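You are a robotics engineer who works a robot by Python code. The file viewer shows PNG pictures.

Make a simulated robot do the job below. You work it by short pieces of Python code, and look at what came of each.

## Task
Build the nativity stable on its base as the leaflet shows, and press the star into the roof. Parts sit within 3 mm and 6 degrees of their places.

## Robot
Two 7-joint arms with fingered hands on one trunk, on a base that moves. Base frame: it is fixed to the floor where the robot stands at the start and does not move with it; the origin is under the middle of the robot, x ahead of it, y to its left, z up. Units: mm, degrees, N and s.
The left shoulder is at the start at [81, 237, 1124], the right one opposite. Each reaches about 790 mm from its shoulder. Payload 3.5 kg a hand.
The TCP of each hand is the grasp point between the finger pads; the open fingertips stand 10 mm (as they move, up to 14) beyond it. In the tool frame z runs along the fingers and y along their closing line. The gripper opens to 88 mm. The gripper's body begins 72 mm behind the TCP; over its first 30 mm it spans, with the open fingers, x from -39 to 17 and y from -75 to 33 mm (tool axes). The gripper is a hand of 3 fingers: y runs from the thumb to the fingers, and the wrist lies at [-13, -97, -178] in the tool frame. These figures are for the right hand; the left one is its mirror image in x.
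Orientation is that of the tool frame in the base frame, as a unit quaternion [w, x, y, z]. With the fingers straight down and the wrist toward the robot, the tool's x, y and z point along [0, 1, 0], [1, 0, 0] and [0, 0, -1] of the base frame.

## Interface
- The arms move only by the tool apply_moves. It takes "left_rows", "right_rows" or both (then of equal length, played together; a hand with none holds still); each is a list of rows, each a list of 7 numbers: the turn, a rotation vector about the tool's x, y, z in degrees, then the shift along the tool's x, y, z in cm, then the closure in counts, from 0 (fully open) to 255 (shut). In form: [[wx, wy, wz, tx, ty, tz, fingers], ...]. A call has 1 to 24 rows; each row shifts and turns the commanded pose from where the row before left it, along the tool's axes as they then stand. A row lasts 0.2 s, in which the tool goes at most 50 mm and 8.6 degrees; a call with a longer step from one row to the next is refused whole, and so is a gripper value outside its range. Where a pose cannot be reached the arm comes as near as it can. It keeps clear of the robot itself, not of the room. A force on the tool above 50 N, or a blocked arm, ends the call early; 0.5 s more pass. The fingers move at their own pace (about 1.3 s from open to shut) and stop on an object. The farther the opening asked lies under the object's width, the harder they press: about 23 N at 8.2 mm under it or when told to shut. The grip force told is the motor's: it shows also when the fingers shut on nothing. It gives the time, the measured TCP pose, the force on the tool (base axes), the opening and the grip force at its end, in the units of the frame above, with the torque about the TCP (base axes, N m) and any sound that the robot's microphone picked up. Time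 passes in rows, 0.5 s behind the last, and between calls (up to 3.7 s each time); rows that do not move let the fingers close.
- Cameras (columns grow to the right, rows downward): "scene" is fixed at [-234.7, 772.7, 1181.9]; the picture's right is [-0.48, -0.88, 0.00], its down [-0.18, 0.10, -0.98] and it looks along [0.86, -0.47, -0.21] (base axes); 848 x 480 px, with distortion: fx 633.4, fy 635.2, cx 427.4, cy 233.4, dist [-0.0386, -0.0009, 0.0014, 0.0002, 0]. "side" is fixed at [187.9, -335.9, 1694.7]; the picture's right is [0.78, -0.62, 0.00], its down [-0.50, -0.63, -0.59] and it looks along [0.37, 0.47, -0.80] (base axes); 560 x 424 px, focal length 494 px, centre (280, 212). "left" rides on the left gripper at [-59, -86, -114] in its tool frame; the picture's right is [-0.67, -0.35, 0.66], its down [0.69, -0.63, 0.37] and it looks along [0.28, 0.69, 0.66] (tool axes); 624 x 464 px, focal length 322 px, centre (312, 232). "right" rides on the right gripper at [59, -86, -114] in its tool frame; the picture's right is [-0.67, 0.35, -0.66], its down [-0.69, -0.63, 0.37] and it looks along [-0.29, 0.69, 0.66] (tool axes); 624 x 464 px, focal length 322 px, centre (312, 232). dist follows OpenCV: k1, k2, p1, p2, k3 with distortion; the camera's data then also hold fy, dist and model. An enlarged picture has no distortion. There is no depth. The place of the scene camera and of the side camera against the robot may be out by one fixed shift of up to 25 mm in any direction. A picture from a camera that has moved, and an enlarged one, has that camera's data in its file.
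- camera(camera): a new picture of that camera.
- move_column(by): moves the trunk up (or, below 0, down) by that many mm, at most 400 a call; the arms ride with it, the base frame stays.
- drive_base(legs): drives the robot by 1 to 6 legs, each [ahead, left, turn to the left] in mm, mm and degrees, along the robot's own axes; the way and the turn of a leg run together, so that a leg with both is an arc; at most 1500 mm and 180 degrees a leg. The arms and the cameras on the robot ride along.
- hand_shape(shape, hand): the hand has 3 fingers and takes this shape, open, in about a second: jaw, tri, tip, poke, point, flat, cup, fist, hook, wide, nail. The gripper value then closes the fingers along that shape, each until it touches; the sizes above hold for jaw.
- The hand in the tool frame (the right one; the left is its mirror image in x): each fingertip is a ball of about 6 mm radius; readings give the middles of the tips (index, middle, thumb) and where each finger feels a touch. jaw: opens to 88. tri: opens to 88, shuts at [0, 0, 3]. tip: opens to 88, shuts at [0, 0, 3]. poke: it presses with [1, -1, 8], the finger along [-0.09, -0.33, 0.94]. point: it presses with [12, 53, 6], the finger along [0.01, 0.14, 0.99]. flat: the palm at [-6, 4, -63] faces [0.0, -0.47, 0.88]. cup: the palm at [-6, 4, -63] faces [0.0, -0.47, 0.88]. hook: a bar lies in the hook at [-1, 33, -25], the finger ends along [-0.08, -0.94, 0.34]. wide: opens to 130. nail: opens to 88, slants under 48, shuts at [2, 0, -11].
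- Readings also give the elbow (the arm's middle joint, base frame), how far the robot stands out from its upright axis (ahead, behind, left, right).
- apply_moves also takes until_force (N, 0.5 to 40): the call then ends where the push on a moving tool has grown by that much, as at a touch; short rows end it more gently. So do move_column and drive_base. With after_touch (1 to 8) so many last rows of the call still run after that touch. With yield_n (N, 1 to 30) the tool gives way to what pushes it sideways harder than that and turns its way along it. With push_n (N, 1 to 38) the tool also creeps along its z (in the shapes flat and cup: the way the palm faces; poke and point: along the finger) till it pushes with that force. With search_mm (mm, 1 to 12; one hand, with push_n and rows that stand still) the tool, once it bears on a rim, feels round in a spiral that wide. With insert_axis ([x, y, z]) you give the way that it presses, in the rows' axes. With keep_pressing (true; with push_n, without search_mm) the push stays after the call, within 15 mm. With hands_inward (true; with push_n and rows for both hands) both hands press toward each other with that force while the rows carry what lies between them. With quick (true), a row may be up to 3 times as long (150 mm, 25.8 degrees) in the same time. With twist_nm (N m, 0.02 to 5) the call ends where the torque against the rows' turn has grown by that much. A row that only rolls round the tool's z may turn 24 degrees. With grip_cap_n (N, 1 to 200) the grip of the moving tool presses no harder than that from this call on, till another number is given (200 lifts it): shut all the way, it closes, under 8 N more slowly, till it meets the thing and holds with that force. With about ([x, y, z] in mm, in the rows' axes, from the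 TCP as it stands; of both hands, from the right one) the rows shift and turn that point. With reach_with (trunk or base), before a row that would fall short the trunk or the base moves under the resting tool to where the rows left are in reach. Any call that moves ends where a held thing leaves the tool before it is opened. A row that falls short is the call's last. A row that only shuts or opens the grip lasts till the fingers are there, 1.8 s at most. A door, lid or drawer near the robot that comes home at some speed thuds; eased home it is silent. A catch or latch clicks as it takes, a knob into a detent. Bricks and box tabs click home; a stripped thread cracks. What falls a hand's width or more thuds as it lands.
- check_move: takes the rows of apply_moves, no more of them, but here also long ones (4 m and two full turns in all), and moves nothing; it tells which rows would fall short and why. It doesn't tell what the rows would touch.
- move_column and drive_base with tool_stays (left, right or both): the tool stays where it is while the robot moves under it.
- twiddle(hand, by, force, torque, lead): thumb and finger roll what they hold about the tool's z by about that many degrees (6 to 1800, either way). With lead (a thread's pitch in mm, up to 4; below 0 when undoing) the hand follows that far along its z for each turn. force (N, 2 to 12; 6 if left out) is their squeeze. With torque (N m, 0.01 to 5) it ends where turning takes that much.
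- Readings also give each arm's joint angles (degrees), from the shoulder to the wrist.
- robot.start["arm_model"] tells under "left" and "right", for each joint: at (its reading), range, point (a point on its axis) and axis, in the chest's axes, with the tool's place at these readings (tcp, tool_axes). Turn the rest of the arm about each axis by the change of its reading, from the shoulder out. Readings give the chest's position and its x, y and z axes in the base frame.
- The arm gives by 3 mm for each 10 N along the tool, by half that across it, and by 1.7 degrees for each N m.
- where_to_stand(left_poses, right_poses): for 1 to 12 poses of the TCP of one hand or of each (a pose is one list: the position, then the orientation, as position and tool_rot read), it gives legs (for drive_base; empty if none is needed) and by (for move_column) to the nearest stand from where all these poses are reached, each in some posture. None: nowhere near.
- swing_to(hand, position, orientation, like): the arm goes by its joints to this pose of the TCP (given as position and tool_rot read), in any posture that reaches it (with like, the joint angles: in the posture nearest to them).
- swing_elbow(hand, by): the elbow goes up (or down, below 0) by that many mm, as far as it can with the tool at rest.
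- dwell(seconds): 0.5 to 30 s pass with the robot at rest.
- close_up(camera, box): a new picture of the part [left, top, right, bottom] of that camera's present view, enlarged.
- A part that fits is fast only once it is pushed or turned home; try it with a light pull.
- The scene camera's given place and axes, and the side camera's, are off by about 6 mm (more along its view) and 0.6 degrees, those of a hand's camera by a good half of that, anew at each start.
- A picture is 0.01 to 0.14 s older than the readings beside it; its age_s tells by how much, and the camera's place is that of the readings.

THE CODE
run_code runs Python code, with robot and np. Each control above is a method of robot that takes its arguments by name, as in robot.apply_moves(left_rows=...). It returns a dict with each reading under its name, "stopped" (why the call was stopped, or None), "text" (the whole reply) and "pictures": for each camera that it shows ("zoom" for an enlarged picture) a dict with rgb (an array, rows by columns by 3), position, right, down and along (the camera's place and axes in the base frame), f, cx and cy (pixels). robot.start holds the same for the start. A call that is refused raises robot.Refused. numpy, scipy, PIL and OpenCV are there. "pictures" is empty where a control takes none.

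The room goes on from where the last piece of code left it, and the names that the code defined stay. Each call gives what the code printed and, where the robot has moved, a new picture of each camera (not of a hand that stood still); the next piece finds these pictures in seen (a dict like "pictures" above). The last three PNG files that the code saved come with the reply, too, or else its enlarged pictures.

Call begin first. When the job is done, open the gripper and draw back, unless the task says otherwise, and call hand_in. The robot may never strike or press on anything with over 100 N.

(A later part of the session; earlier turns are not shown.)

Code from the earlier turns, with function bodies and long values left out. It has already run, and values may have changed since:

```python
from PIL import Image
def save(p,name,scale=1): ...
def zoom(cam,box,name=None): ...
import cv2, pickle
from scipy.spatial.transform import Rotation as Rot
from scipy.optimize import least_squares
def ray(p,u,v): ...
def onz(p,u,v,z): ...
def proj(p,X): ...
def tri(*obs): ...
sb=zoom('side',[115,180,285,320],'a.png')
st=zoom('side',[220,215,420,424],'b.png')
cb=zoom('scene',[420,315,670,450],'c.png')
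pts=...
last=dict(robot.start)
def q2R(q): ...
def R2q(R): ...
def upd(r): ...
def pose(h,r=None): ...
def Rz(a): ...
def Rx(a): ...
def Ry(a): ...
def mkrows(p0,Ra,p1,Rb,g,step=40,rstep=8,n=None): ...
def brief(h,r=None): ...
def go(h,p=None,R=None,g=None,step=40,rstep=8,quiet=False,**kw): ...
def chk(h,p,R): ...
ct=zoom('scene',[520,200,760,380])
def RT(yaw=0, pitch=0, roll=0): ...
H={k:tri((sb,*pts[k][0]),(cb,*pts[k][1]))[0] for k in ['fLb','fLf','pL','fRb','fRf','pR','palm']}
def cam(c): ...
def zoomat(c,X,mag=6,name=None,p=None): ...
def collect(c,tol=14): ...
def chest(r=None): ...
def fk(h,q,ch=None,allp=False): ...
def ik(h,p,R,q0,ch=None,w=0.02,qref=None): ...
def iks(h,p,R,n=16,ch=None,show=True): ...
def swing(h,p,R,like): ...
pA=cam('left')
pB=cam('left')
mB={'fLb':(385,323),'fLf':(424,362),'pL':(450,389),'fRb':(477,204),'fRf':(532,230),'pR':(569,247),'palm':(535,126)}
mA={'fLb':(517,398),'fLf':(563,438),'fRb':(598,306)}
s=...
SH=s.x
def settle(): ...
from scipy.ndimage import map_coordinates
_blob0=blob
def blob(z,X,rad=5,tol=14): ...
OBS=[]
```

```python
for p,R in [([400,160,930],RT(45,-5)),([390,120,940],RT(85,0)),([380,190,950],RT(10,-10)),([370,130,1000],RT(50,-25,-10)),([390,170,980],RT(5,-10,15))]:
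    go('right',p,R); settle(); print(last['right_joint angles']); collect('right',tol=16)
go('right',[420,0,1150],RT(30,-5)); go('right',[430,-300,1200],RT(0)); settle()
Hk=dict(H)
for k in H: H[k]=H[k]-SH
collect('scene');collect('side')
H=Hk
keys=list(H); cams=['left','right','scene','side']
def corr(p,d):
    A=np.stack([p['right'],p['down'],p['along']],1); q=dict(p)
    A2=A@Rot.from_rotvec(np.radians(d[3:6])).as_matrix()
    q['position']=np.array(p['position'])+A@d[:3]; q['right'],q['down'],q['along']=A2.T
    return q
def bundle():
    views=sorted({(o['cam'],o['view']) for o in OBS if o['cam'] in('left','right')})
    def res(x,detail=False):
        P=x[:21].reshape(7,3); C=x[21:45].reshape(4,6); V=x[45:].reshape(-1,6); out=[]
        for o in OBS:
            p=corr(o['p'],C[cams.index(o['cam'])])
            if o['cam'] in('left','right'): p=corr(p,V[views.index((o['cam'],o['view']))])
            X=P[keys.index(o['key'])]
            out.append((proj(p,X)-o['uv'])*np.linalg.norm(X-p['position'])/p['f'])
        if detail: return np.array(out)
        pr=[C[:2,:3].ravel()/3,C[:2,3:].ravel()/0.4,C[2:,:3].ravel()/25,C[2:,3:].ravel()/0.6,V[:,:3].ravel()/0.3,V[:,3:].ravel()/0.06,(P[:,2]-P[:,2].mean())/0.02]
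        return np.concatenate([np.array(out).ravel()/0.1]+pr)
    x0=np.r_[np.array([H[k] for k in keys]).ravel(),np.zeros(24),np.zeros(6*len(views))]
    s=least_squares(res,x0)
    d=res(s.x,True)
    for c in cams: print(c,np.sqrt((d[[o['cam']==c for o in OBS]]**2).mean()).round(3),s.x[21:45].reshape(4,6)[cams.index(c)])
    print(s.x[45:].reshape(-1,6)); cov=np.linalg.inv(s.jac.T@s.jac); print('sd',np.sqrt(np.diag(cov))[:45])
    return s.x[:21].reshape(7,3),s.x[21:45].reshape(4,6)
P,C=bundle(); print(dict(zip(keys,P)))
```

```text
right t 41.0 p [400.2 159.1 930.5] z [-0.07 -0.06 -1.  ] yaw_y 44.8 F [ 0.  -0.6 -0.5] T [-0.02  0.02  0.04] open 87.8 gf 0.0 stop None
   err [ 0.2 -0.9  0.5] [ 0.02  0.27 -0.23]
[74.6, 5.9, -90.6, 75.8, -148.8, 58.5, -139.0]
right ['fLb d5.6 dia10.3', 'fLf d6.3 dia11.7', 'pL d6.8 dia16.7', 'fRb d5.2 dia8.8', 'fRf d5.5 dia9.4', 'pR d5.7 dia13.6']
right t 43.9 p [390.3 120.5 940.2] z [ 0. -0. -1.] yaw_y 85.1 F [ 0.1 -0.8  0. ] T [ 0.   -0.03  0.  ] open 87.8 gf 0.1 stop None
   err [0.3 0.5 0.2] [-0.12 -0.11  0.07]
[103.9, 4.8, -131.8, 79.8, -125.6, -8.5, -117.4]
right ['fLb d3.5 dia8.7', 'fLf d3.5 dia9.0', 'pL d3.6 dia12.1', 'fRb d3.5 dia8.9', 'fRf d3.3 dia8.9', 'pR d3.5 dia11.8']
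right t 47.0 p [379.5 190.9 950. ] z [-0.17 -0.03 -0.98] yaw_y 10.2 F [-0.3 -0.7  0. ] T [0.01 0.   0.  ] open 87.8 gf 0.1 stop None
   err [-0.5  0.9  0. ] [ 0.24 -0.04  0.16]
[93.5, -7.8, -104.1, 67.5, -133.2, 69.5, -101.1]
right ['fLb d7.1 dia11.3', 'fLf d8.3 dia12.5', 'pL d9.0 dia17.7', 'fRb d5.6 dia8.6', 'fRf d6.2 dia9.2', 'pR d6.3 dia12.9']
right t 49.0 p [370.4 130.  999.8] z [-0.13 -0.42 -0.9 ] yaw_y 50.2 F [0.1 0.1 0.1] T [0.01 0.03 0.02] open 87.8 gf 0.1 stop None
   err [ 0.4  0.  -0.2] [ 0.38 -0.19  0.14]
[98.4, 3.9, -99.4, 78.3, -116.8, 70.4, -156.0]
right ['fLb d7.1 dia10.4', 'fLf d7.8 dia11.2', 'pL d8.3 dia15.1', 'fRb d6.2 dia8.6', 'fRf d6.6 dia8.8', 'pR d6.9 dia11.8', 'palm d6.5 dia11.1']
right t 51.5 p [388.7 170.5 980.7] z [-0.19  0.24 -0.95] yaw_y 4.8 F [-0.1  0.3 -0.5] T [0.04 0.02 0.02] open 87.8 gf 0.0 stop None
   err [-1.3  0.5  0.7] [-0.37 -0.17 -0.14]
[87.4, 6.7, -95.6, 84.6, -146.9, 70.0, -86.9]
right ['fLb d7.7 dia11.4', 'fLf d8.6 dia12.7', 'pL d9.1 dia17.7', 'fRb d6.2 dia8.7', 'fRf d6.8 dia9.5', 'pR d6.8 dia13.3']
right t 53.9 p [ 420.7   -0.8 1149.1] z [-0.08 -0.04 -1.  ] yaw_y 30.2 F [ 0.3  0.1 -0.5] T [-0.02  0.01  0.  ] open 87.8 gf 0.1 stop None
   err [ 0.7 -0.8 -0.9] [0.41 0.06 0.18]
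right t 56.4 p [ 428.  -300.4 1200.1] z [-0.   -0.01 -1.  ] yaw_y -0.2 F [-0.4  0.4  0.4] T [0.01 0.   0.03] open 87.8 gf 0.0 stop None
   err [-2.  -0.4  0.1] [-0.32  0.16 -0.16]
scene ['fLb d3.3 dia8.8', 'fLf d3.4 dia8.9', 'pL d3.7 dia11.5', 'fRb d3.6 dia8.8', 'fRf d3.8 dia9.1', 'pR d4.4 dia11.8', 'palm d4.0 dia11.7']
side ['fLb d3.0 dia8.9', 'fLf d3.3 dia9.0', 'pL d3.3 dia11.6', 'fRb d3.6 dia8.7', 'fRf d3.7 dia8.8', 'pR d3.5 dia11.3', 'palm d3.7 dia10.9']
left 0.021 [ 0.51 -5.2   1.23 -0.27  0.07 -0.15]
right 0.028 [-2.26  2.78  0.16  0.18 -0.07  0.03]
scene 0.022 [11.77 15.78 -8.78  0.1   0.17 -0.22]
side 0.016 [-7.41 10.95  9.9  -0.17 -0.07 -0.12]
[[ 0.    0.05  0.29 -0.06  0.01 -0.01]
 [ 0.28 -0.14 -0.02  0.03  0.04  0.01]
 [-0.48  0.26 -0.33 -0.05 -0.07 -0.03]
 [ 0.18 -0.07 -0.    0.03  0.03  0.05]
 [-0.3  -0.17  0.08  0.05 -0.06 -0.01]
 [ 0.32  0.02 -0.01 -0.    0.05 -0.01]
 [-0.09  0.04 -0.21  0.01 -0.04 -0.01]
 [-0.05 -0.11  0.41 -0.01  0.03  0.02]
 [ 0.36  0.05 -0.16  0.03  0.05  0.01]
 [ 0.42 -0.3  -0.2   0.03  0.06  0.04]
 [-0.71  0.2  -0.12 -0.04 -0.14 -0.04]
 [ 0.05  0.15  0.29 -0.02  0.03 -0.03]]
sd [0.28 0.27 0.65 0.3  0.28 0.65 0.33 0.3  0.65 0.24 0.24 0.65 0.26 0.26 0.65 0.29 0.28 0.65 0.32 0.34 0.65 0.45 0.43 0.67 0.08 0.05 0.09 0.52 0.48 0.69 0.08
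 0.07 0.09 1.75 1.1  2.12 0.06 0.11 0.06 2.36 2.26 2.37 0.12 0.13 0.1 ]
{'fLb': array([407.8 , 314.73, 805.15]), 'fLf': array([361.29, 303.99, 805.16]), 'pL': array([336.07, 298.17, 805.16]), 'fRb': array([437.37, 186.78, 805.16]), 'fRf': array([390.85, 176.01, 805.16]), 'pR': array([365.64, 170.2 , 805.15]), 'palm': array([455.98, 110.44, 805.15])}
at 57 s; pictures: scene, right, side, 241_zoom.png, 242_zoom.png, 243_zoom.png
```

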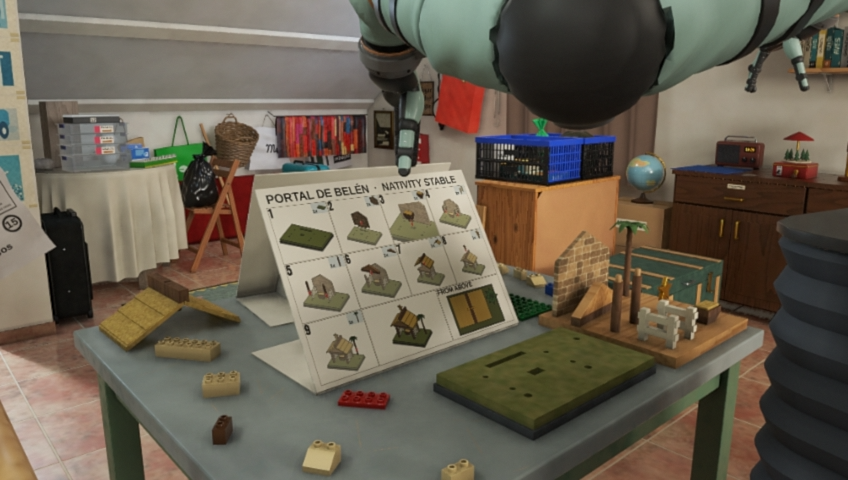

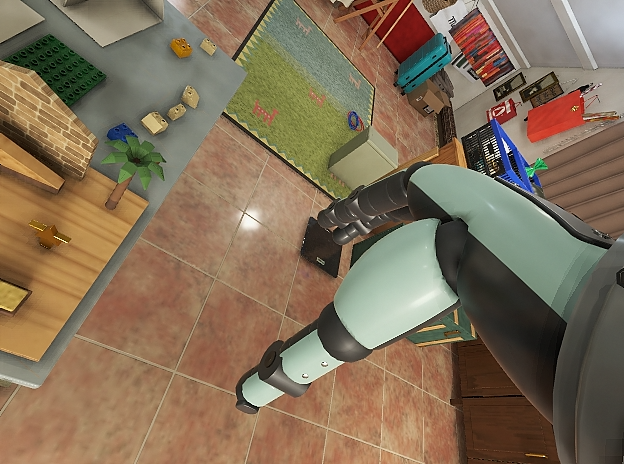

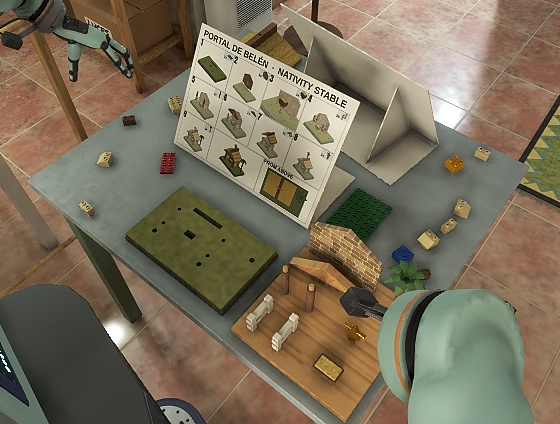

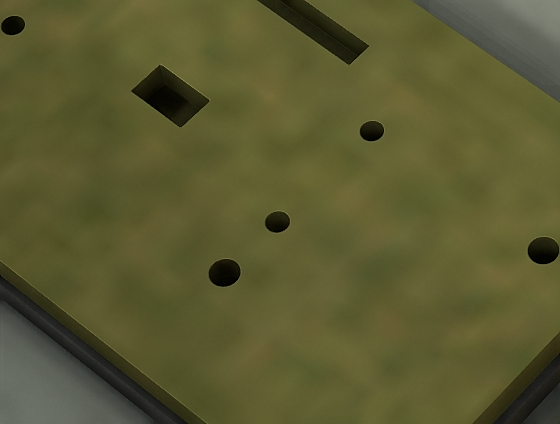

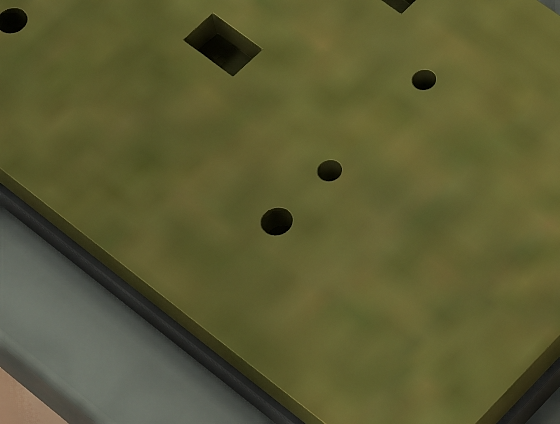

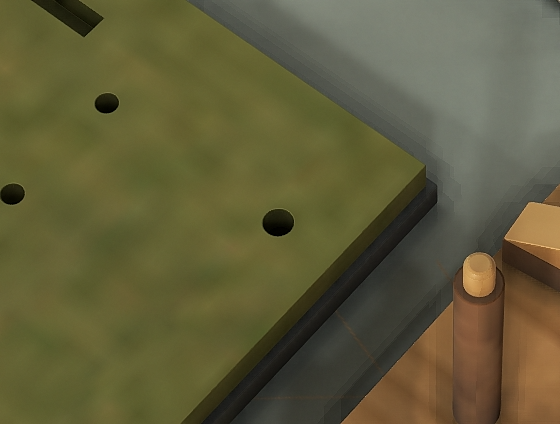

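```python
H=dict(zip(keys,P)); CC=dict(zip(cams,C))
YAW=float(np.degrees(np.arctan2(*( (H['fLb']+H['fRb']-H['pL']-H['pR'])[1::-1]))))
d=H['fLb']+H['fLf']+H['pL']-H['fRb']-H['fRf']-H['pR']; print(YAW,np.degrees(np.arctan2(-d[0],d[1])))
YAW=13.0
ORG=(H['fLb']+H['fRb']+H['fLf']+H['fRf'])/4; ZB=ORG[2]
RW=Rz(YAW)
def W(u,v=None,w=None):
    a=np.array(u,float) if v is None else np.array([u,v,w],float)
    return a@RW.T+ORG
def T(X): return (np.array(X,float)-ORG)@RW
for k in H: print(k,T(H[k]))
def camc(c): return corr(cam(c),CC[c])
def look(c,Xt,mag=6,name=None):
    z=zoomat(c,W(Xt),mag,p=camc(c)); z=corr(z,CC[c]); z['cam']=c
    if name: save(z,name)
    return z
def triT(*obs):
    X,e=tri(*obs); return T(X),e
def onw(p,u,v,w): return T(onz(p,u,v,ZB+w))
def onpl(p,u,v,ax,val):
    o,d=ray(p,u,v); o=T(o); d=d@RW; return o+d*(val-o[ax])/d[ax]
sbc,cbc=corr(sb,CC['side']),corr(cb,CC['scene'])
for k,(a,b) in pts.items(): print(k,triT((sbc,*a),(cbc,*b)))
stc,ctc=corr(st,CC['side']),corr(ct,CC['scene'])
for k,(a,b) in {'trayNL':((100,231),(518,424)),'trayNR':((332,418),(713,318)),'post1':((210,106),(363,200)),'post2':((262,143),(415,184)),'wallL':((264,17),(196,166)),'wallApex':((343,31),(272,85)),'palm':((452,118),(392,64)),'manger':((297,308),(602,278)),'f1a':((176,166),(431,289)),'f1b':((141,205),(509,310)),'f2a':((228,205),(483,270)),'f2b':((192,245),(560,288))}.items():
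    print(k,triT((stc,*a),(ctc,*b)))
zs1=look('scene',[130,-300,50],5,'a.png'); zd1=look('side',[130,-300,50],4.5,'b.png')
```

```text
13.007026680139493 13.010677917710654
fLb [23.86 65.67 -0.  ]
fLf [-23.88  65.66  -0.  ]
pL [-49.76  65.67  -0.  ]
fRb [ 23.88 -65.66   0.  ]
fRf [-23.86 -65.68   0.  ]
pR [-49.73 -65.67  -0.  ]
palm [  24.84 -144.22   -0.  ]
cFL (array([ 74.64, 108.97,  -0.41]), [0.1, 0.1])
cNL (array([-94.36, 107.94,  -0.67]), [0.6, 0.6])
cNR (array([ -93.58, -169.99,   -0.8 ]), [0.3, 0.3])
cFR (array([  73.33, -169.95,   -0.3 ]), [0.7, 0.7])
fLb (array([23.88, 65.43, -0.09]), [0.0, 0.0])
fLf (array([-23.9 ,  65.67,  -0.02]), [0.1, 0.1])
pL (array([-49.85,  65.6 ,  -0.01]), [0.1, 0.1])
fRb (array([ 23.99, -65.99,  -0.01]), [0.1, 0.1])
fRf (array([-23.84, -65.79,  -0.09]), [0.1, 0.1])
pR (array([-49.79, -66.04,  -0.17]), [0.1, 0.1])
palm (array([  24.8 , -144.18,   -0.1 ]), [0.1, 0.1])
s1 (array([48.85, 40.12,  0.18]), [0.1, 0.1])
s2 (array([40.17, 39.85, -0.49]), [0.0, 0.0])
s3 (array([ 40.64, -40.98,  -0.89]), [0.3, 0.3])
s4 (array([ 49.77, -41.27,  -0.66]), [0.5, 0.5])
m1 (array([-3.03, 11.82,  0.33]), [0.5, 0.5])
m2 (array([-17.18,  12.35,   0.32]), [0.2, 0.2])
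m3 (array([-17.04, -12.14,  -0.2 ]), [0.1, 0.1])
m4 (array([ -2.7 , -12.6 ,  -0.25]), [0.1, 0.1])
trayNL (array([-108.87, -207.71,   -9.83]), [0.4, 0.4])
trayNR (array([-109.89, -469.7 ,   -8.7 ]), [0.7, 0.7])
post1 (array([  15.32, -238.8 ,   87.81]), [0.2, 0.2])
post2 (array([  14.62, -297.6 ,   87.83]), [0.0, 0.0])
wallL (array([ 124.14, -218.49,   90.55]), [1.6, 1.6])
wallApex (array([ 127.33, -300.36,  134.45]), [0.9, 0.9])
palm (array([ 109.62, -421.45,  136.53]), [1.3, 1.3])
manger (array([ -64.66, -397.91,   23.73]), [0.5, 0.5])
f1a (array([ -33.54, -238.34,   43.5 ]), [0.2, 0.2])
f1b (array([ -82.45, -238.35,   43.24]), [0.2, 0.2])
f2a (array([ -34.02, -298.75,   42.77]), [0.5, 0.5])
f2b (array([ -83.48, -297.57,   43.85]), [0.5, 0.5])
at 57 s; pictures: a.png, b.png
```

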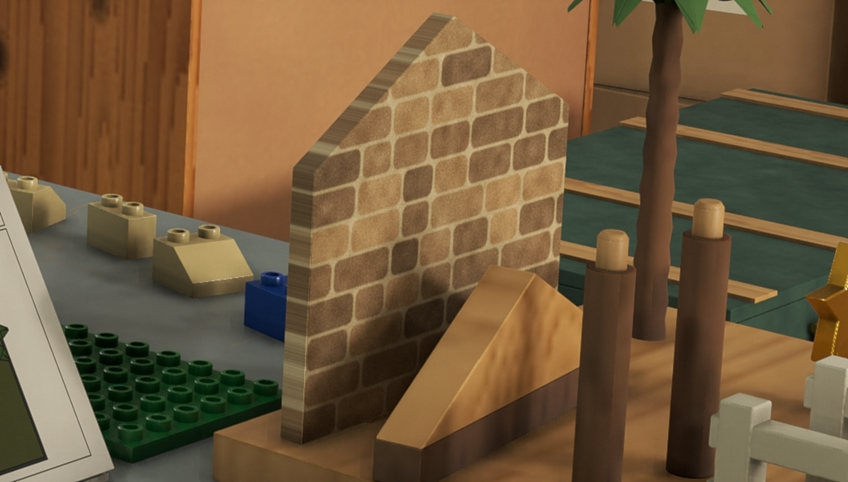

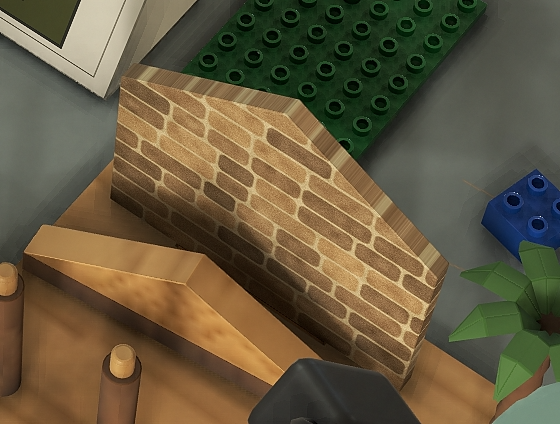

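```python
for k,(a,b) in {'wLf':((312,171),(121,78)),'wAf':((455,16),(288,113)),'wRf':((569,106),(437,279)),'wBLf':((302,444),(111,198)),'wLb':((295,165),(133,64)),'wAb':((436,13),(300,99)),
 'gLb':((377,436),(44,224)),'gLf':((421,450),(24,253)),'gAb':((494,265),(205,253)),'gAf':((537,273),(184,283)),'p1':((613,233),(7,269)),'p2':((709,202),(122,352))}.items():
    print(k,triT((zs1,*a),(zd1,*b)))
go('right',[330,-480,1200],RT(0)); print(last['right_joint angles'])
zs2=look('scene',[-40,-330,25],6,'a.png'); zd2=look('side',[-40,-270,20],6,'b.png');zd3=look('side',[-20,-400,20],6,'c.png')
```

```text
wLf (array([ 120.17, -219.09,   91.27]), [0.9, 0.9])
wAf (array([ 120.48, -298.99,  136.26]), [0.3, 0.3])
wRf (array([ 120.11, -377.81,   90.71]), [0.1, 0.1])
wBLf (array([ 120.05, -219.45,   -7.69]), [0.0, 0.0])
wLb (array([ 128.2 , -219.37,   92.16]), [0.4, 0.4])
wAb (array([ 128.87, -299.06,  136.22]), [0.6, 0.6])
gLb (array([  81.83, -209.23,    7.68]), [0.0, 0.0])
gLf (array([  64.97, -211.04,    6.58]), [0.2, 0.2])
gAb (array([  91.14, -287.48,   51.86]), [0.8, 0.8])
gAf (array([  73.99, -288.9 ,   52.12]), [0.3, 0.3])
p1 (array([  15.8 , -239.11,   88.16]), [0.4, 0.4])
p2 (array([  15.08, -297.88,   88.3 ]), [0.1, 0.1])
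right t 59.4 p [ 346.5 -453.8 1200.6] z [ 0. -0. -1.] yaw_y 0.0 F [-0.1 -0.1 -0.2] T [0.   0.01 0.04] open 87.8 gf 0.1 stop None
   err [16.5 26.2  0.6] [-0.24 -0.08  0.  ]
[82.5, 125.9, -86.7, 125.7, -100.7, 51.9, -172.2]
at 59 s; pictures: scene, right, side, a.png, b.png, c.png
```

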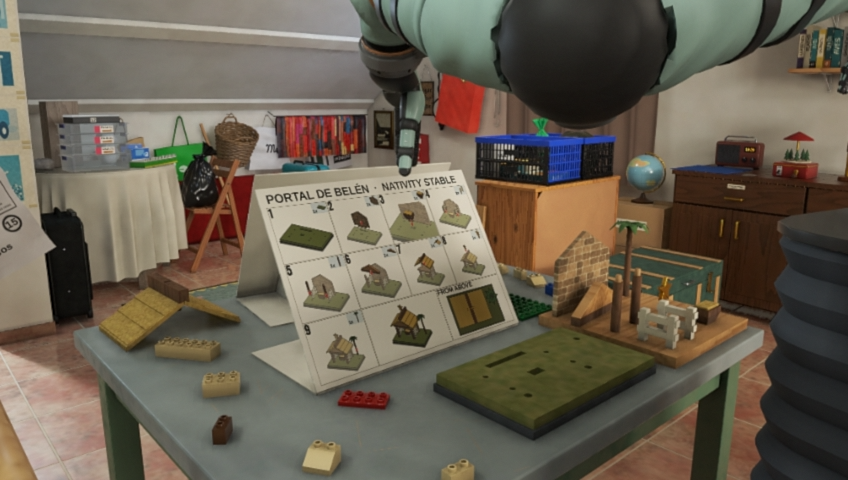

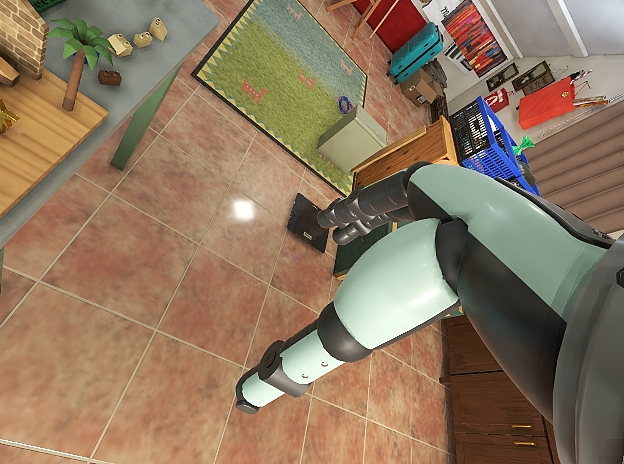

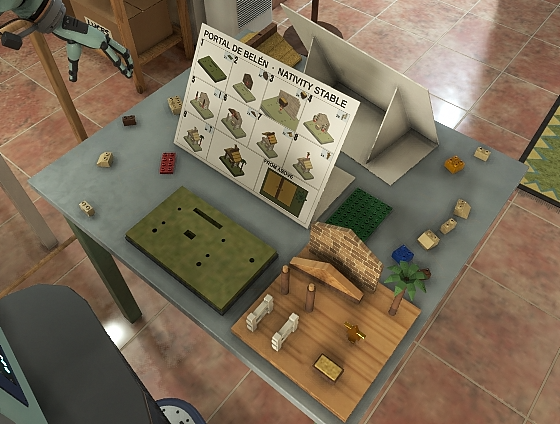

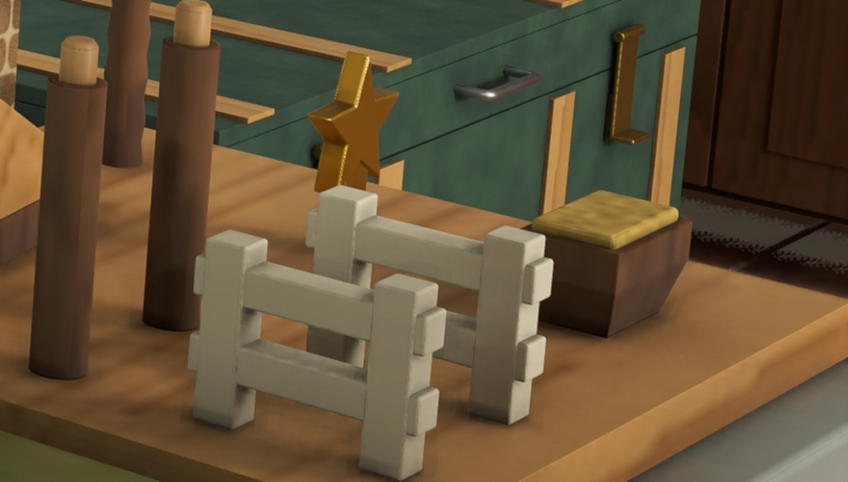

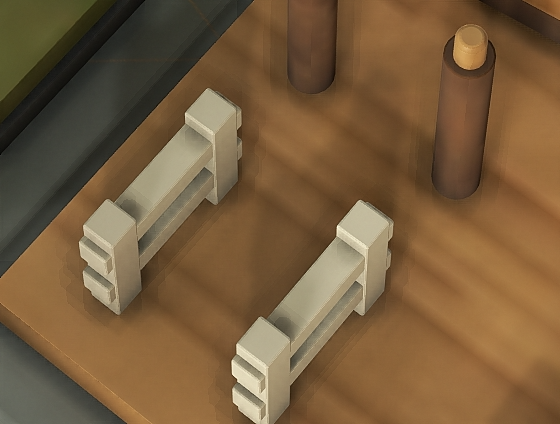

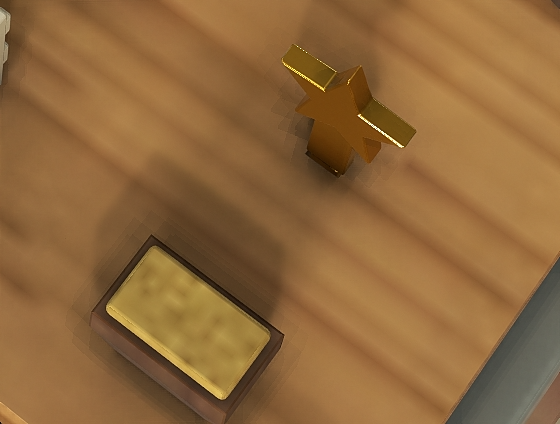

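```python
for k,(a,b) in {'f1r':((237,238),(213,110)),'f1f':((406,286),(109,221)),'f2r':((348,194),(363,222)),'f2f':((515,235),(263,339)),'p2':((193,4),(471,37))}.items(): print(k,triT((zs2,*a),(zd2,*b)))
for k,(a,b) in {'mNL':((617,251),(92,313)),'mNR':((692,218),(229,421)),'sNL':((612,236),(106,305)),'sNR':((677,208),(222,395)),'sFR':((603,191),(272,332)),'sFL':((533,222),(155,246)),
 'starTf':((369,56),(349,85)),'starTb':((348,52),(361,65)),'starLf':((327,121),(282,62)),'starRf':((399,92),(404,147))}.items(): print(k,triT((zs2,*a),(zd3,*b)))
print(onw(zd3,284,336,20),onw(zd3,152,236,20),onw(zs2,608,338,-8))
for h in('left','right'):
    for Xt in([124,-299,120],[124,-299,170],[45,0,128],[-65,-398,10],[-10,0,20]):
        print(h,Xt); iks(h,W(Xt),RT(YAW),n=10)
```

```text
f1r (array([ -35.12, -239.48,   43.69]), [0.1, 0.1])
f1f (array([ -83.17, -238.47,   43.18]), [0.4, 0.4])
f2r (array([ -35.43, -298.35,   43.66]), [0.2, 0.2])
f2f (array([ -83.19, -298.25,   43.84]), [0.3, 0.3])
p2 (array([  15.25, -298.42,   87.91]), [0.2, 0.2])
mNL (array([ -79.13, -374.59,   20.79]), [0.5, 0.5])
mNR (array([ -79.23, -423.39,   20.02]), [0.7, 0.7])
sNL (array([ -76.  , -376.98,   24.08]), [0.3, 0.3])
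sNR (array([ -76.2 , -418.19,   23.73]), [0.1, 0.1])
sFR (array([ -53.05, -419.23,   23.48]), [0.7, 0.7])
sFL (array([ -52.52, -377.57,   22.38]), [0.0, 0.0])
starTf (array([  11.53, -398.56,   54.64]), [0.3, 0.3])
starTb (array([  18.47, -398.01,   54.75]), [0.1, 0.1])
starLf (array([  12.02, -376.54,   38.29]), [0.3, 0.3])
starRf (array([  11.88, -419.87,   39.23]), [0.0, 0.0])
[ -49.93 -421.99   20.  ] [ -49.84 -374.73   20.  ] [ -75.24 -382.31   -8.  ]
left [124, -299, 120]
   [ 68.   2. -71.  39.  50. -72.  98.] mg 25 elbow [ 294.  164. 1190.]
   [  83.    1. -112.   39. -128.   57. -105.] mg 24 elbow [ 310.  145. 1245.]
   [ 60.  -3. -45.  39.  29. -77.  88.] mg 20 elbow [ 274.  153. 1160.]
left [124, -299, 170]
   [ 70.   7. -68.  51.  56. -83. 101.] mg 30 elbow [ 307.  187. 1207.]
   [  91.    7. -112.   51. -126.   61. -103.] mg 30 elbow [ 323.  161. 1291.]
   [ 60.  -0. -42.  50.  34. -89.  90.] mg 23 elbow [ 281.  169. 1163.]
left [45, 0, 128]
   [ 11.  27. -17. 110.  36. -96.  69.] mg 34 elbow [  94.  367. 1043.]
   [ 15.  38. -27. 110.  40. -93.  80.] mg 34 elbow [ 112.  409. 1075.]
   [ 28.  53. -48. 111.  45. -86.  97.] mg 33 elbow [ 154.  457. 1146.]
   [  8.  -8.  10. 110. 141.  94. 154.] mg 15 elbow [  79.  202. 1013.]
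left [-65, -398, 10]
left [-10, 0, 20]
   [ -2.  20. -20. 102.  15. -74.  60.] mg 42 elbow [  23.  332. 1018.]
   [  3.  31. -31. 102.  19. -75.  75.] mg 42 elbow [  48.  380. 1040.]
   [ 14.  44. -50. 103.  23. -75.  96.] mg 41 elbow [ 100.  430. 1087.]
   [ -5. -11.   7. 102. 150.  68. 164.] mg 8 elbow [   9.  186. 1009.]
right [124, -299, 120]
   [ 61.  16. -65.  56.  51. -59.  64.] mg 39 elbow [ 295. -246. 1172.]
   [  83.   17. -111.   56. -128.   37. -116.] mg 36 elbow [ 328. -221. 1264.]
   [ 53.  10. -47.  56.  42. -65.  55.] mg 33 elbow [ 275. -232. 1140.]
   [ 49.   5. -34.  55.  33. -68.  48.] mg 28 elbow [ 259. -213. 1120.]
   [ 45. -18.  12.  55. 144.  68. 162.] mg 5 elbow [ 218. -125. 1108.]
right [124, -299, 170]
   [ 63.  20. -63.  64.  56. -68.  67.] mg 43 elbow [ 303. -262. 1191.]
   [  89.   21. -111.   64. -126.   41. -117.] mg 36 elbow [ 333. -234. 1305.]
   [ 52.   9. -37.  64.  42. -78.  54.] mg 32 elbow [ 272. -232. 1136.]
   [ 45. -16.   7.  63. 144.  80. 159.] mg 7 elbow [ 223. -131. 1109.]
right [45, 0, 128]
right [-65, -398, 10]
   [ 18.  32. -47.  92.  27. -60.  59.] mg 52 elbow [ 126. -378. 1061.]
   [ 27.  39. -60.  93.  27. -57.  72.] mg 51 elbow [ 160. -398. 1091.]
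   [ 10.  22. -31.  92.  26. -63.  42.] mg 45 elbow [  88. -335. 1029.]
   [  2.  -9.   1.  91. 162.  66. 146.] mg 2 elbow [  47. -193. 1010.]
right [-10, 0, 20]
at 59 s; pictures: none, as the robot has not moved
```

```python
RD=RT(YAW)
def cnt(mm): return float(np.clip(255*(1-mm/88),0,255))
def tp(h='left'):
    p,R=pose(h); return T(p)
def st_(h='left'):
    p,R=pose(h); F=np.array(last[h+'_ft_force'])@RW; M=np.array(last[h+'_ft_torque'])@RW
    Rt=RW.T@R
    print('%s t=%.1f T%s z%s yaw %.2f F%s M%s open %.1f gf %.1f stop %s q%s'%(h,last['clock'],T(p),Rt[:,2].round(3).tolist(),np.degrees(np.arctan2(Rt[1,1],Rt[0,1])),F.round(1),M,last[h+'_opening'],last[h+'_grip_force'],last['stopped'],np.round(last[h+'_joint angles']).astype(int).tolist()))
def goT(h,Xt=None,R=None,g=None,fine=0,**kw):
    p=None if Xt is None else W(Xt)
    r=go(h,p,R,g,quiet=True,**kw)
    for i in range(fine):
        if r['stopped']: break
        r=go(h,p,R,quiet=True)
    st_(h); return r
goT('left',[30,-100,260],RD,cnt(45))
goT('left',[124.2,-298.8,180],RD)
print(last['left_fingertips'])
zl=look('left',[124,-299,130],3,'a.png'); zs=look('scene',[124,-299,150],5,'b.png')
```

```text
left t=61.7 T[  29.89 -102.02  258.14] z[-0.001, 0.002, -1.0] yaw -0.34 F[-0.4  0.6  0.2] M[0.   0.01 0.  ] open 44.3 gf 0.1 stop None q[41, 38, -40, 120, 71, -130, 116]
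left t=63.5 T[ 123.67 -296.39  180.24] z[-0.002, -0.001, -1.0] yaw -0.09 F[0.6 0.6 0.2] M[0.02 0.01 0.  ] open 44.3 gf 0.0 stop None q[64, 6, -54, 56, 46, -91, 98]
[[-5.9, 27.8, 3.0], [8.9, 27.9, 3.1], [0.4, -28.7, 2.4]]
at 64 s; pictures: scene, left, side, a.png, b.png
```

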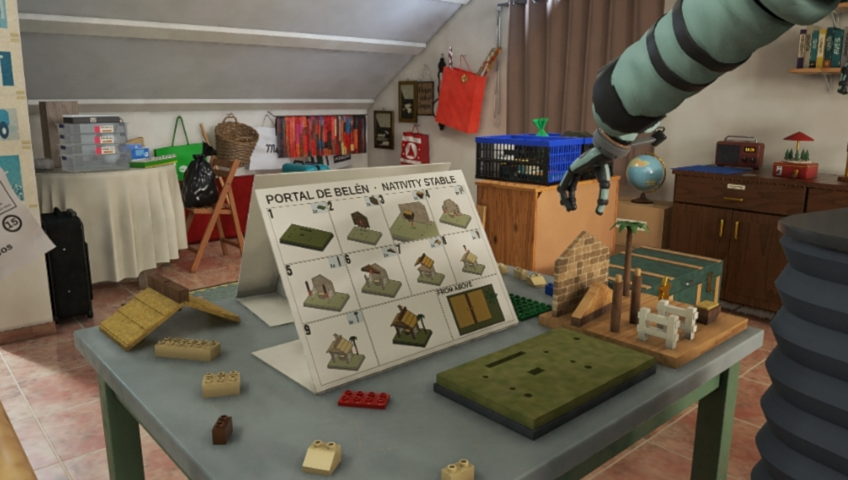

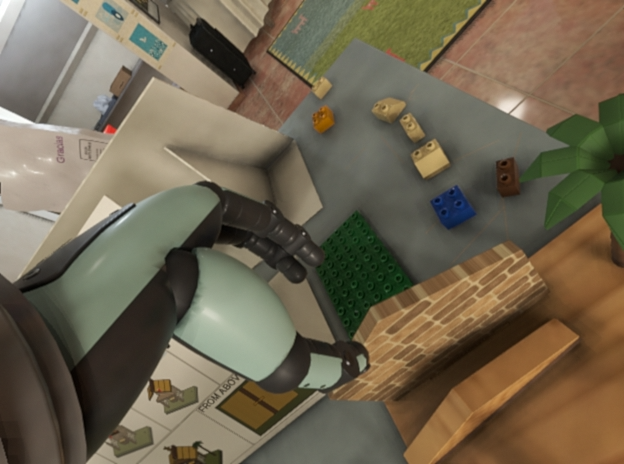

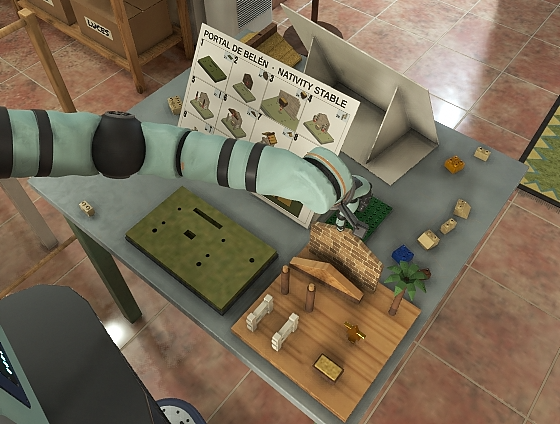

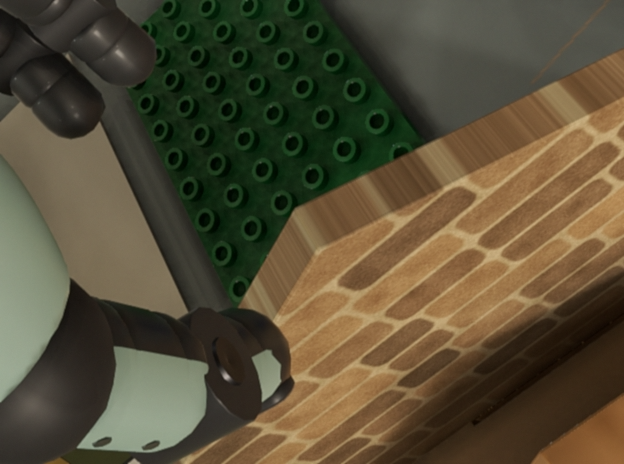

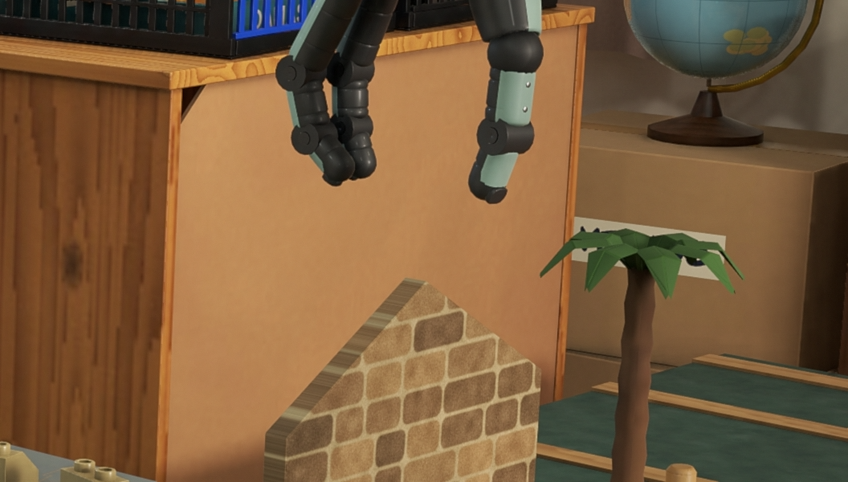

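```python
from PIL import ImageDraw
def overlay(z,polys,name,cols=None,scale=1):
    im=Image.fromarray(z['rgb'])
    if scale!=1: im=im.resize((int(im.width*scale),int(im.height*scale)),Image.LANCZOS)
    dr=ImageDraw.Draw(im)
    for i,pl in enumerate(polys):
        uv=(proj(z,W(np.array(pl,float).reshape(-1,3)))+0.0)*scale; c=(cols[i] if cols else (0,255,255))
        if len(uv)==1:
            u,v=uv[0]; dr.line([u-5,v,u+5,v],fill=c); dr.line([u,v-5,u,v+5],fill=c)
        else: dr.line([tuple(x) for x in uv],fill=c,width=1)
    im.save(name)
def wallm(c):  # c: middle of the shoulder line at the bottom
    o=[]
    for du in(-4,4): o.append(np.array([[du,-79.6,0],[du,-79.6,99.3],[du,0,144.3],[du,79.6,99.3],[du,79.6,0],[du,-79.6,0]])+c)
    return o
settle(); st_(); 
goT('left',[124.2,-298.8,180],RD); settle(); st_()
goT('left',[124.2,-298.8,180],RD); settle(); st_()
zl=look('left',[124,-320,70],1.6); overlay(zl,wallm([124.2,-298.8,-8]),'a.png',scale=1.5)
```

```text
left t=64.0 T[ 123.58 -298.12  179.64] z[0.0, 0.0, -1.0] yaw -0.18 F[ 0.5  0.1 -0.6] M[-0.01  0.02  0.  ] open 44.3 gf 0.1 stop None q[64, 6, -54, 56, 46, -91, 98]
left t=65.3 T[ 124.39 -298.61  180.14] z[-0.003, 0.003, -1.0] yaw 0.40 F[ 0.2 -0.3 -0.6] M[-0.01 -0.01 -0.04] open 44.3 gf 0.2 stop None q[64, 6, -54, 55, 46, -91, 98]
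left t=65.8 T[ 124.51 -298.54  180.14] z[-0.003, 0.003, -1.0] yaw 0.49 F[0.3 0.5 0.1] M[ 0.01  0.01 -0.02] open 44.3 gf 0.2 stop None q[64, 5, -54, 55, 46, -91, 98]
left t=66.3 T[ 124.43 -298.42  180.24] z[-0.004, 0.002, -1.0] yaw -0.09 F[-0.1 -0.8 -0.2] M[-0.03  0.02 -0.01] open 44.3 gf 0.1 stop None q[64, 6, -54, 55, 46, -91, 97]
left t=66.8 T[ 124.48 -298.22  180.14] z[-0.004, 0.002, -1.0] yaw -0.02 F[0.1 0.6 0.6] M[ 0.01 -0.   -0.01] open 44.3 gf 0.0 stop None q[64, 6, -54, 55, 46, -91, 97]
at 67 s; pictures: scene, side, a.png
```

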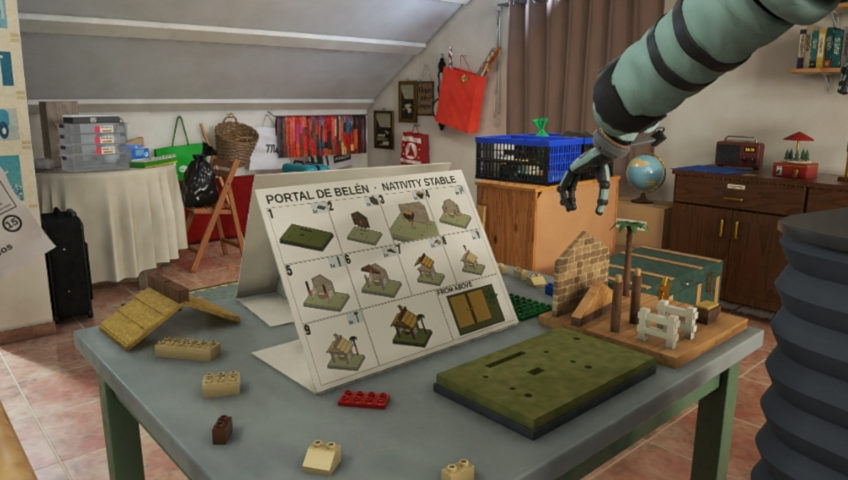

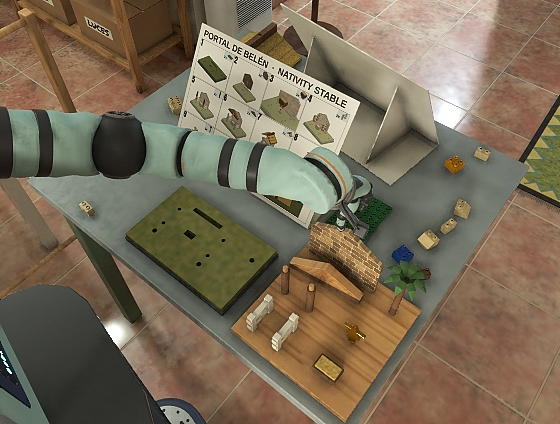

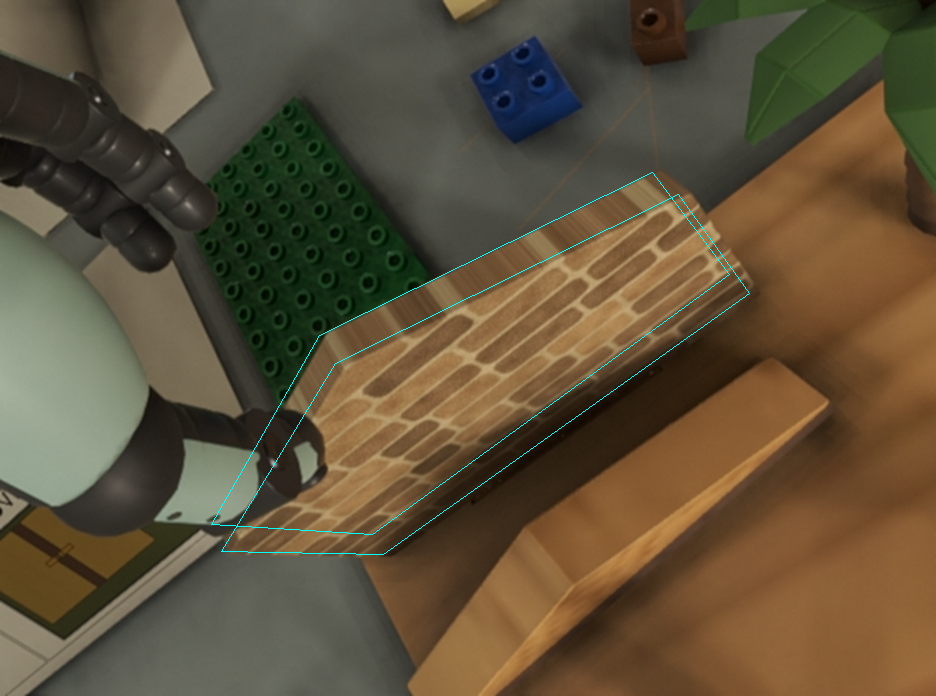

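```python
def bundle(sp=0.15):
    views=sorted({(o['cam'],o['view']) for o in OBS if o['cam'] in('left','right')})
    def res(x,detail=False):
        P=x[:21].reshape(7,3); C=x[21:45].reshape(4,6); V=x[45:].reshape(-1,6); out=[]
        for o in OBS:
            p=corr(o['p'],C[cams.index(o['cam'])])
            if o['cam'] in('left','right'): p=corr(p,V[views.index((o['cam'],o['view']))])
            X=P[keys.index(o['key'])]
            out.append((proj(p,X)-o['uv'])*np.linalg.norm(X-p['position'])/p['f'])
        if detail: return np.array(out)
        pr=[C[:2,:3].ravel()/3,C[:2,3:].ravel()/0.3,C[2:,:3].ravel()/25,C[2:,3:].ravel()/0.6,V[:,:3].ravel()/0.3,V[:,3:].ravel()/0.06,(P[:,2]-P[:,2].mean())/0.02,[(np.linalg.norm(P[0]-P[3])-132)/sp]]
        return np.concatenate([np.array(out).ravel()/0.05]+pr)
    x0=np.r_[np.array([H[k] for k in keys]).ravel(),np.zeros(24),np.zeros(6*len(views))]
    s=least_squares(res,x0); d=res(s.x,True); print('cost',2*s.cost)
    for c in cams: print(c,np.sqrt((d[[o['cam']==c for o in OBS]]**2).mean()).round(3),s.x[21:45].reshape(4,6)[cams.index(c)])
    print('view rms',np.sqrt((s.x[45:].reshape(-1,6)**2).mean(0)))
    return s.x[:21].reshape(7,3),s.x[21:45].reshape(4,6)
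for sp in (10,0.05):
    P,C=bundle(sp); print(P[[0,3]],np.linalg.norm(P[0]-P[3]))
```

```text
cost 83.11317772297575
left 0.015 [ 0.39 -4.96  1.29 -0.2   0.09 -0.06]
right 0.02 [-2.46  2.54  0.12  0.12 -0.05  0.12]
scene 0.021 [10.01 15.78 -8.5   0.1   0.29 -0.2 ]
side 0.015 [-8.6  11.11  9.66 -0.18 -0.01 -0.02]
view rms [0.42 0.15 0.27 0.04 0.06 0.03]
[[407.98 314.78 805.11]
 [437.29 186.76 805.12]] 131.33663636011522
cost 89.76194405914421
left 0.015 [ 0.48 -4.76  0.27 -0.2   0.08 -0.06]
right 0.02 [-2.5   2.84 -0.99  0.12 -0.04  0.13]
scene 0.021 [  9.38  15.49 -12.81   0.1    0.28  -0.2 ]
side 0.015 [-7.92 11.35  5.   -0.18 -0.   -0.02]
view rms [0.43 0.17 0.29 0.04 0.06 0.03]
[[407.84 315.16 804.5 ]
 [437.29 186.51 804.51]] 131.97495608579638
at 67 s; pictures: none, as the robot has not moved
```

```python
goT('left',[100,-250,260],RD)
for p,R in [([420,300,1230],RT(-20,-15)),([470,150,1120],RT(13,-35,15)),([420,310,900],RT(-35,-15,0)),([400,480,1000],RT(-50,0)),([330,400,1000],RT(-30,0))]:
    go('left',p,R,g=0); settle(); print(last['left_joint angles']); collect('left',tol=12)
for sp in (0.05,10):
    P,C=bundle(sp); print(P[[0,3]],np.linalg.norm(P[0]-P[3]))
```

```text
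left t=67.7 T[ 100.68 -249.73  259.64] z[0.007, -0.005, -1.0] yaw -0.18 F[0.5 0.3 0. ] M[-0.01  0.    0.  ] open 44.3 gf 0.0 stop None q[60, 16, -45, 82, 58, -116, 106]
left t 70.1 p [ 419.4  300.7 1229.9] z [-0.24  0.09 -0.97] yaw_y -19.8 F [-0.4  1.  -0.5] T [0.01 0.02 0.  ] open 86.7 gf 0.1 stop None
   err [-0.6  0.7 -0.1] [ 0.09 -0.08  0.19]
[48.3, 66.2, -12.9, 111.7, 128.5, -132.5, 72.6]
left ['fLb d4.1 dia10.6', 'fLf d4.7 dia11.8', 'pL d5.0 dia16.1', 'fRb d3.6 dia10.8', 'fRf d4.3 dia11.9', 'pR d4.7 dia16.3', 'palm d3.4 dia14.7']
left t 72.8 p [ 469.9  147.5 1120.2] z [-0.6   0.14 -0.79] yaw_y 12.6 F [-0.3 -0.5 -0.7] T [ 0.    0.   -0.01] open 86.7 gf 0.0 stop None
   err [-0.1 -2.5  0.2] [ 0.16  0.07 -0.49]
[74.8, 39.4, -58.2, 83.8, 127.4, -139.3, 112.1]
left ['fLb d4.0 dia8.9', 'fLf d4.3 dia9.4', 'pL d4.4 dia12.5', 'fRb d4.2 dia9.1', 'fRf d4.7 dia9.8', 'pR d4.8 dia13.2', 'palm d4.5 dia12.8']
left t 75.3 p [417.1 310.2 899.8] z [-0.22  0.14 -0.96] yaw_y -34.8 F [-0.5 -0.3 -0.2] T [0.   0.01 0.02] open 86.7 gf 0.1 stop None
   err [-2.9  0.2 -0.2] [-0.15  0.38  0.24]
[15.3, 44.9, -19.8, 96.1, 77.0, -85.9, 12.5]
left ['fLb d4.8 dia9.3', 'fLf d5.5 dia11.0', 'pL d6.0 dia16.4', 'fRb d3.9 dia9.9', 'fRf d4.5 dia11.4', 'pR d5.1 dia16.4', 'palm d3.5 dia14.9']
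left t 77.4 p [401.4 480.7 999.9] z [ 0.01  0.   -1.  ] yaw_y -49.8 F [-0.7  0.3 -0.1] T [-0.01 -0.04  0.  ] open 86.7 gf 0.1 stop None
   err [ 1.4  0.7 -0.1] [ 0.01 -0.36  0.24]
[5.8, 61.3, 4.5, 83.1, 117.7, -88.7, -33.2]
left ['fLb d4.9 dia10.2', 'fLf d5.5 dia11.8', 'pL d6.0 dia16.8', 'fRb d3.8 dia10.9', 'fRf d4.3 dia12.4', 'pR d4.7 dia17.1', 'palm d3.3 dia14.8']
left t 79.1 p [ 327.5  399.2 1000.3] z [-0. -0. -1.] yaw_y -30.2 F [-0.2  0.1  0.7] T [ 0.02 -0.03  0.01] open 86.7 gf 0.0 stop None
   err [-2.5 -0.8  0.3] [-0.02  0.26 -0.16]
[-17.3, 59.6, 11.4, 118.2, 92.6, -71.8, 1.1]
left ['fLb d4.0 dia9.0', 'fLf d4.6 dia9.9', 'pL d5.1 dia13.8', 'fRb d3.3 dia10.4', 'fRf d3.9 dia11.6', 'pR d4.4 dia15.9', 'palm d3.0 dia14.8']
cost 143.68535050983343
left 0.021 [ 0.23 -4.81 -0.   -0.21  0.05 -0.07]
right 0.021 [-2.4   2.83 -1.47  0.13 -0.03  0.12]
scene 0.021 [  9.66  15.12 -13.21   0.1    0.28  -0.19]
side 0.018 [-8.12 11.5   4.51 -0.16 -0.   -0.03]
view rms [0.43 0.2  0.34 0.04 0.06 0.03]
[[407.63 315.12 804.95]
 [437.08 186.47 804.96]] 131.98277955476138
cost 142.95971595368093
left 0.021 [ 0.27 -4.82  0.24 -0.2   0.05 -0.07]
right 0.021 [-2.43  2.8  -1.25  0.13 -0.03  0.13]
scene 0.021 [  9.69  15.23 -12.58   0.1    0.28  -0.19]
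side 0.018 [-8.24 11.5   5.2  -0.16  0.   -0.03]
view rms [0.42 0.19 0.35 0.04 0.06 0.03]
[[407.67 315.07 804.95]
 [437.1  186.5  804.96]] 131.89464856291363
at 80 s; pictures: scene, left, side, 320_zoom.png, 321_zoom.png, 322_zoom.png
```

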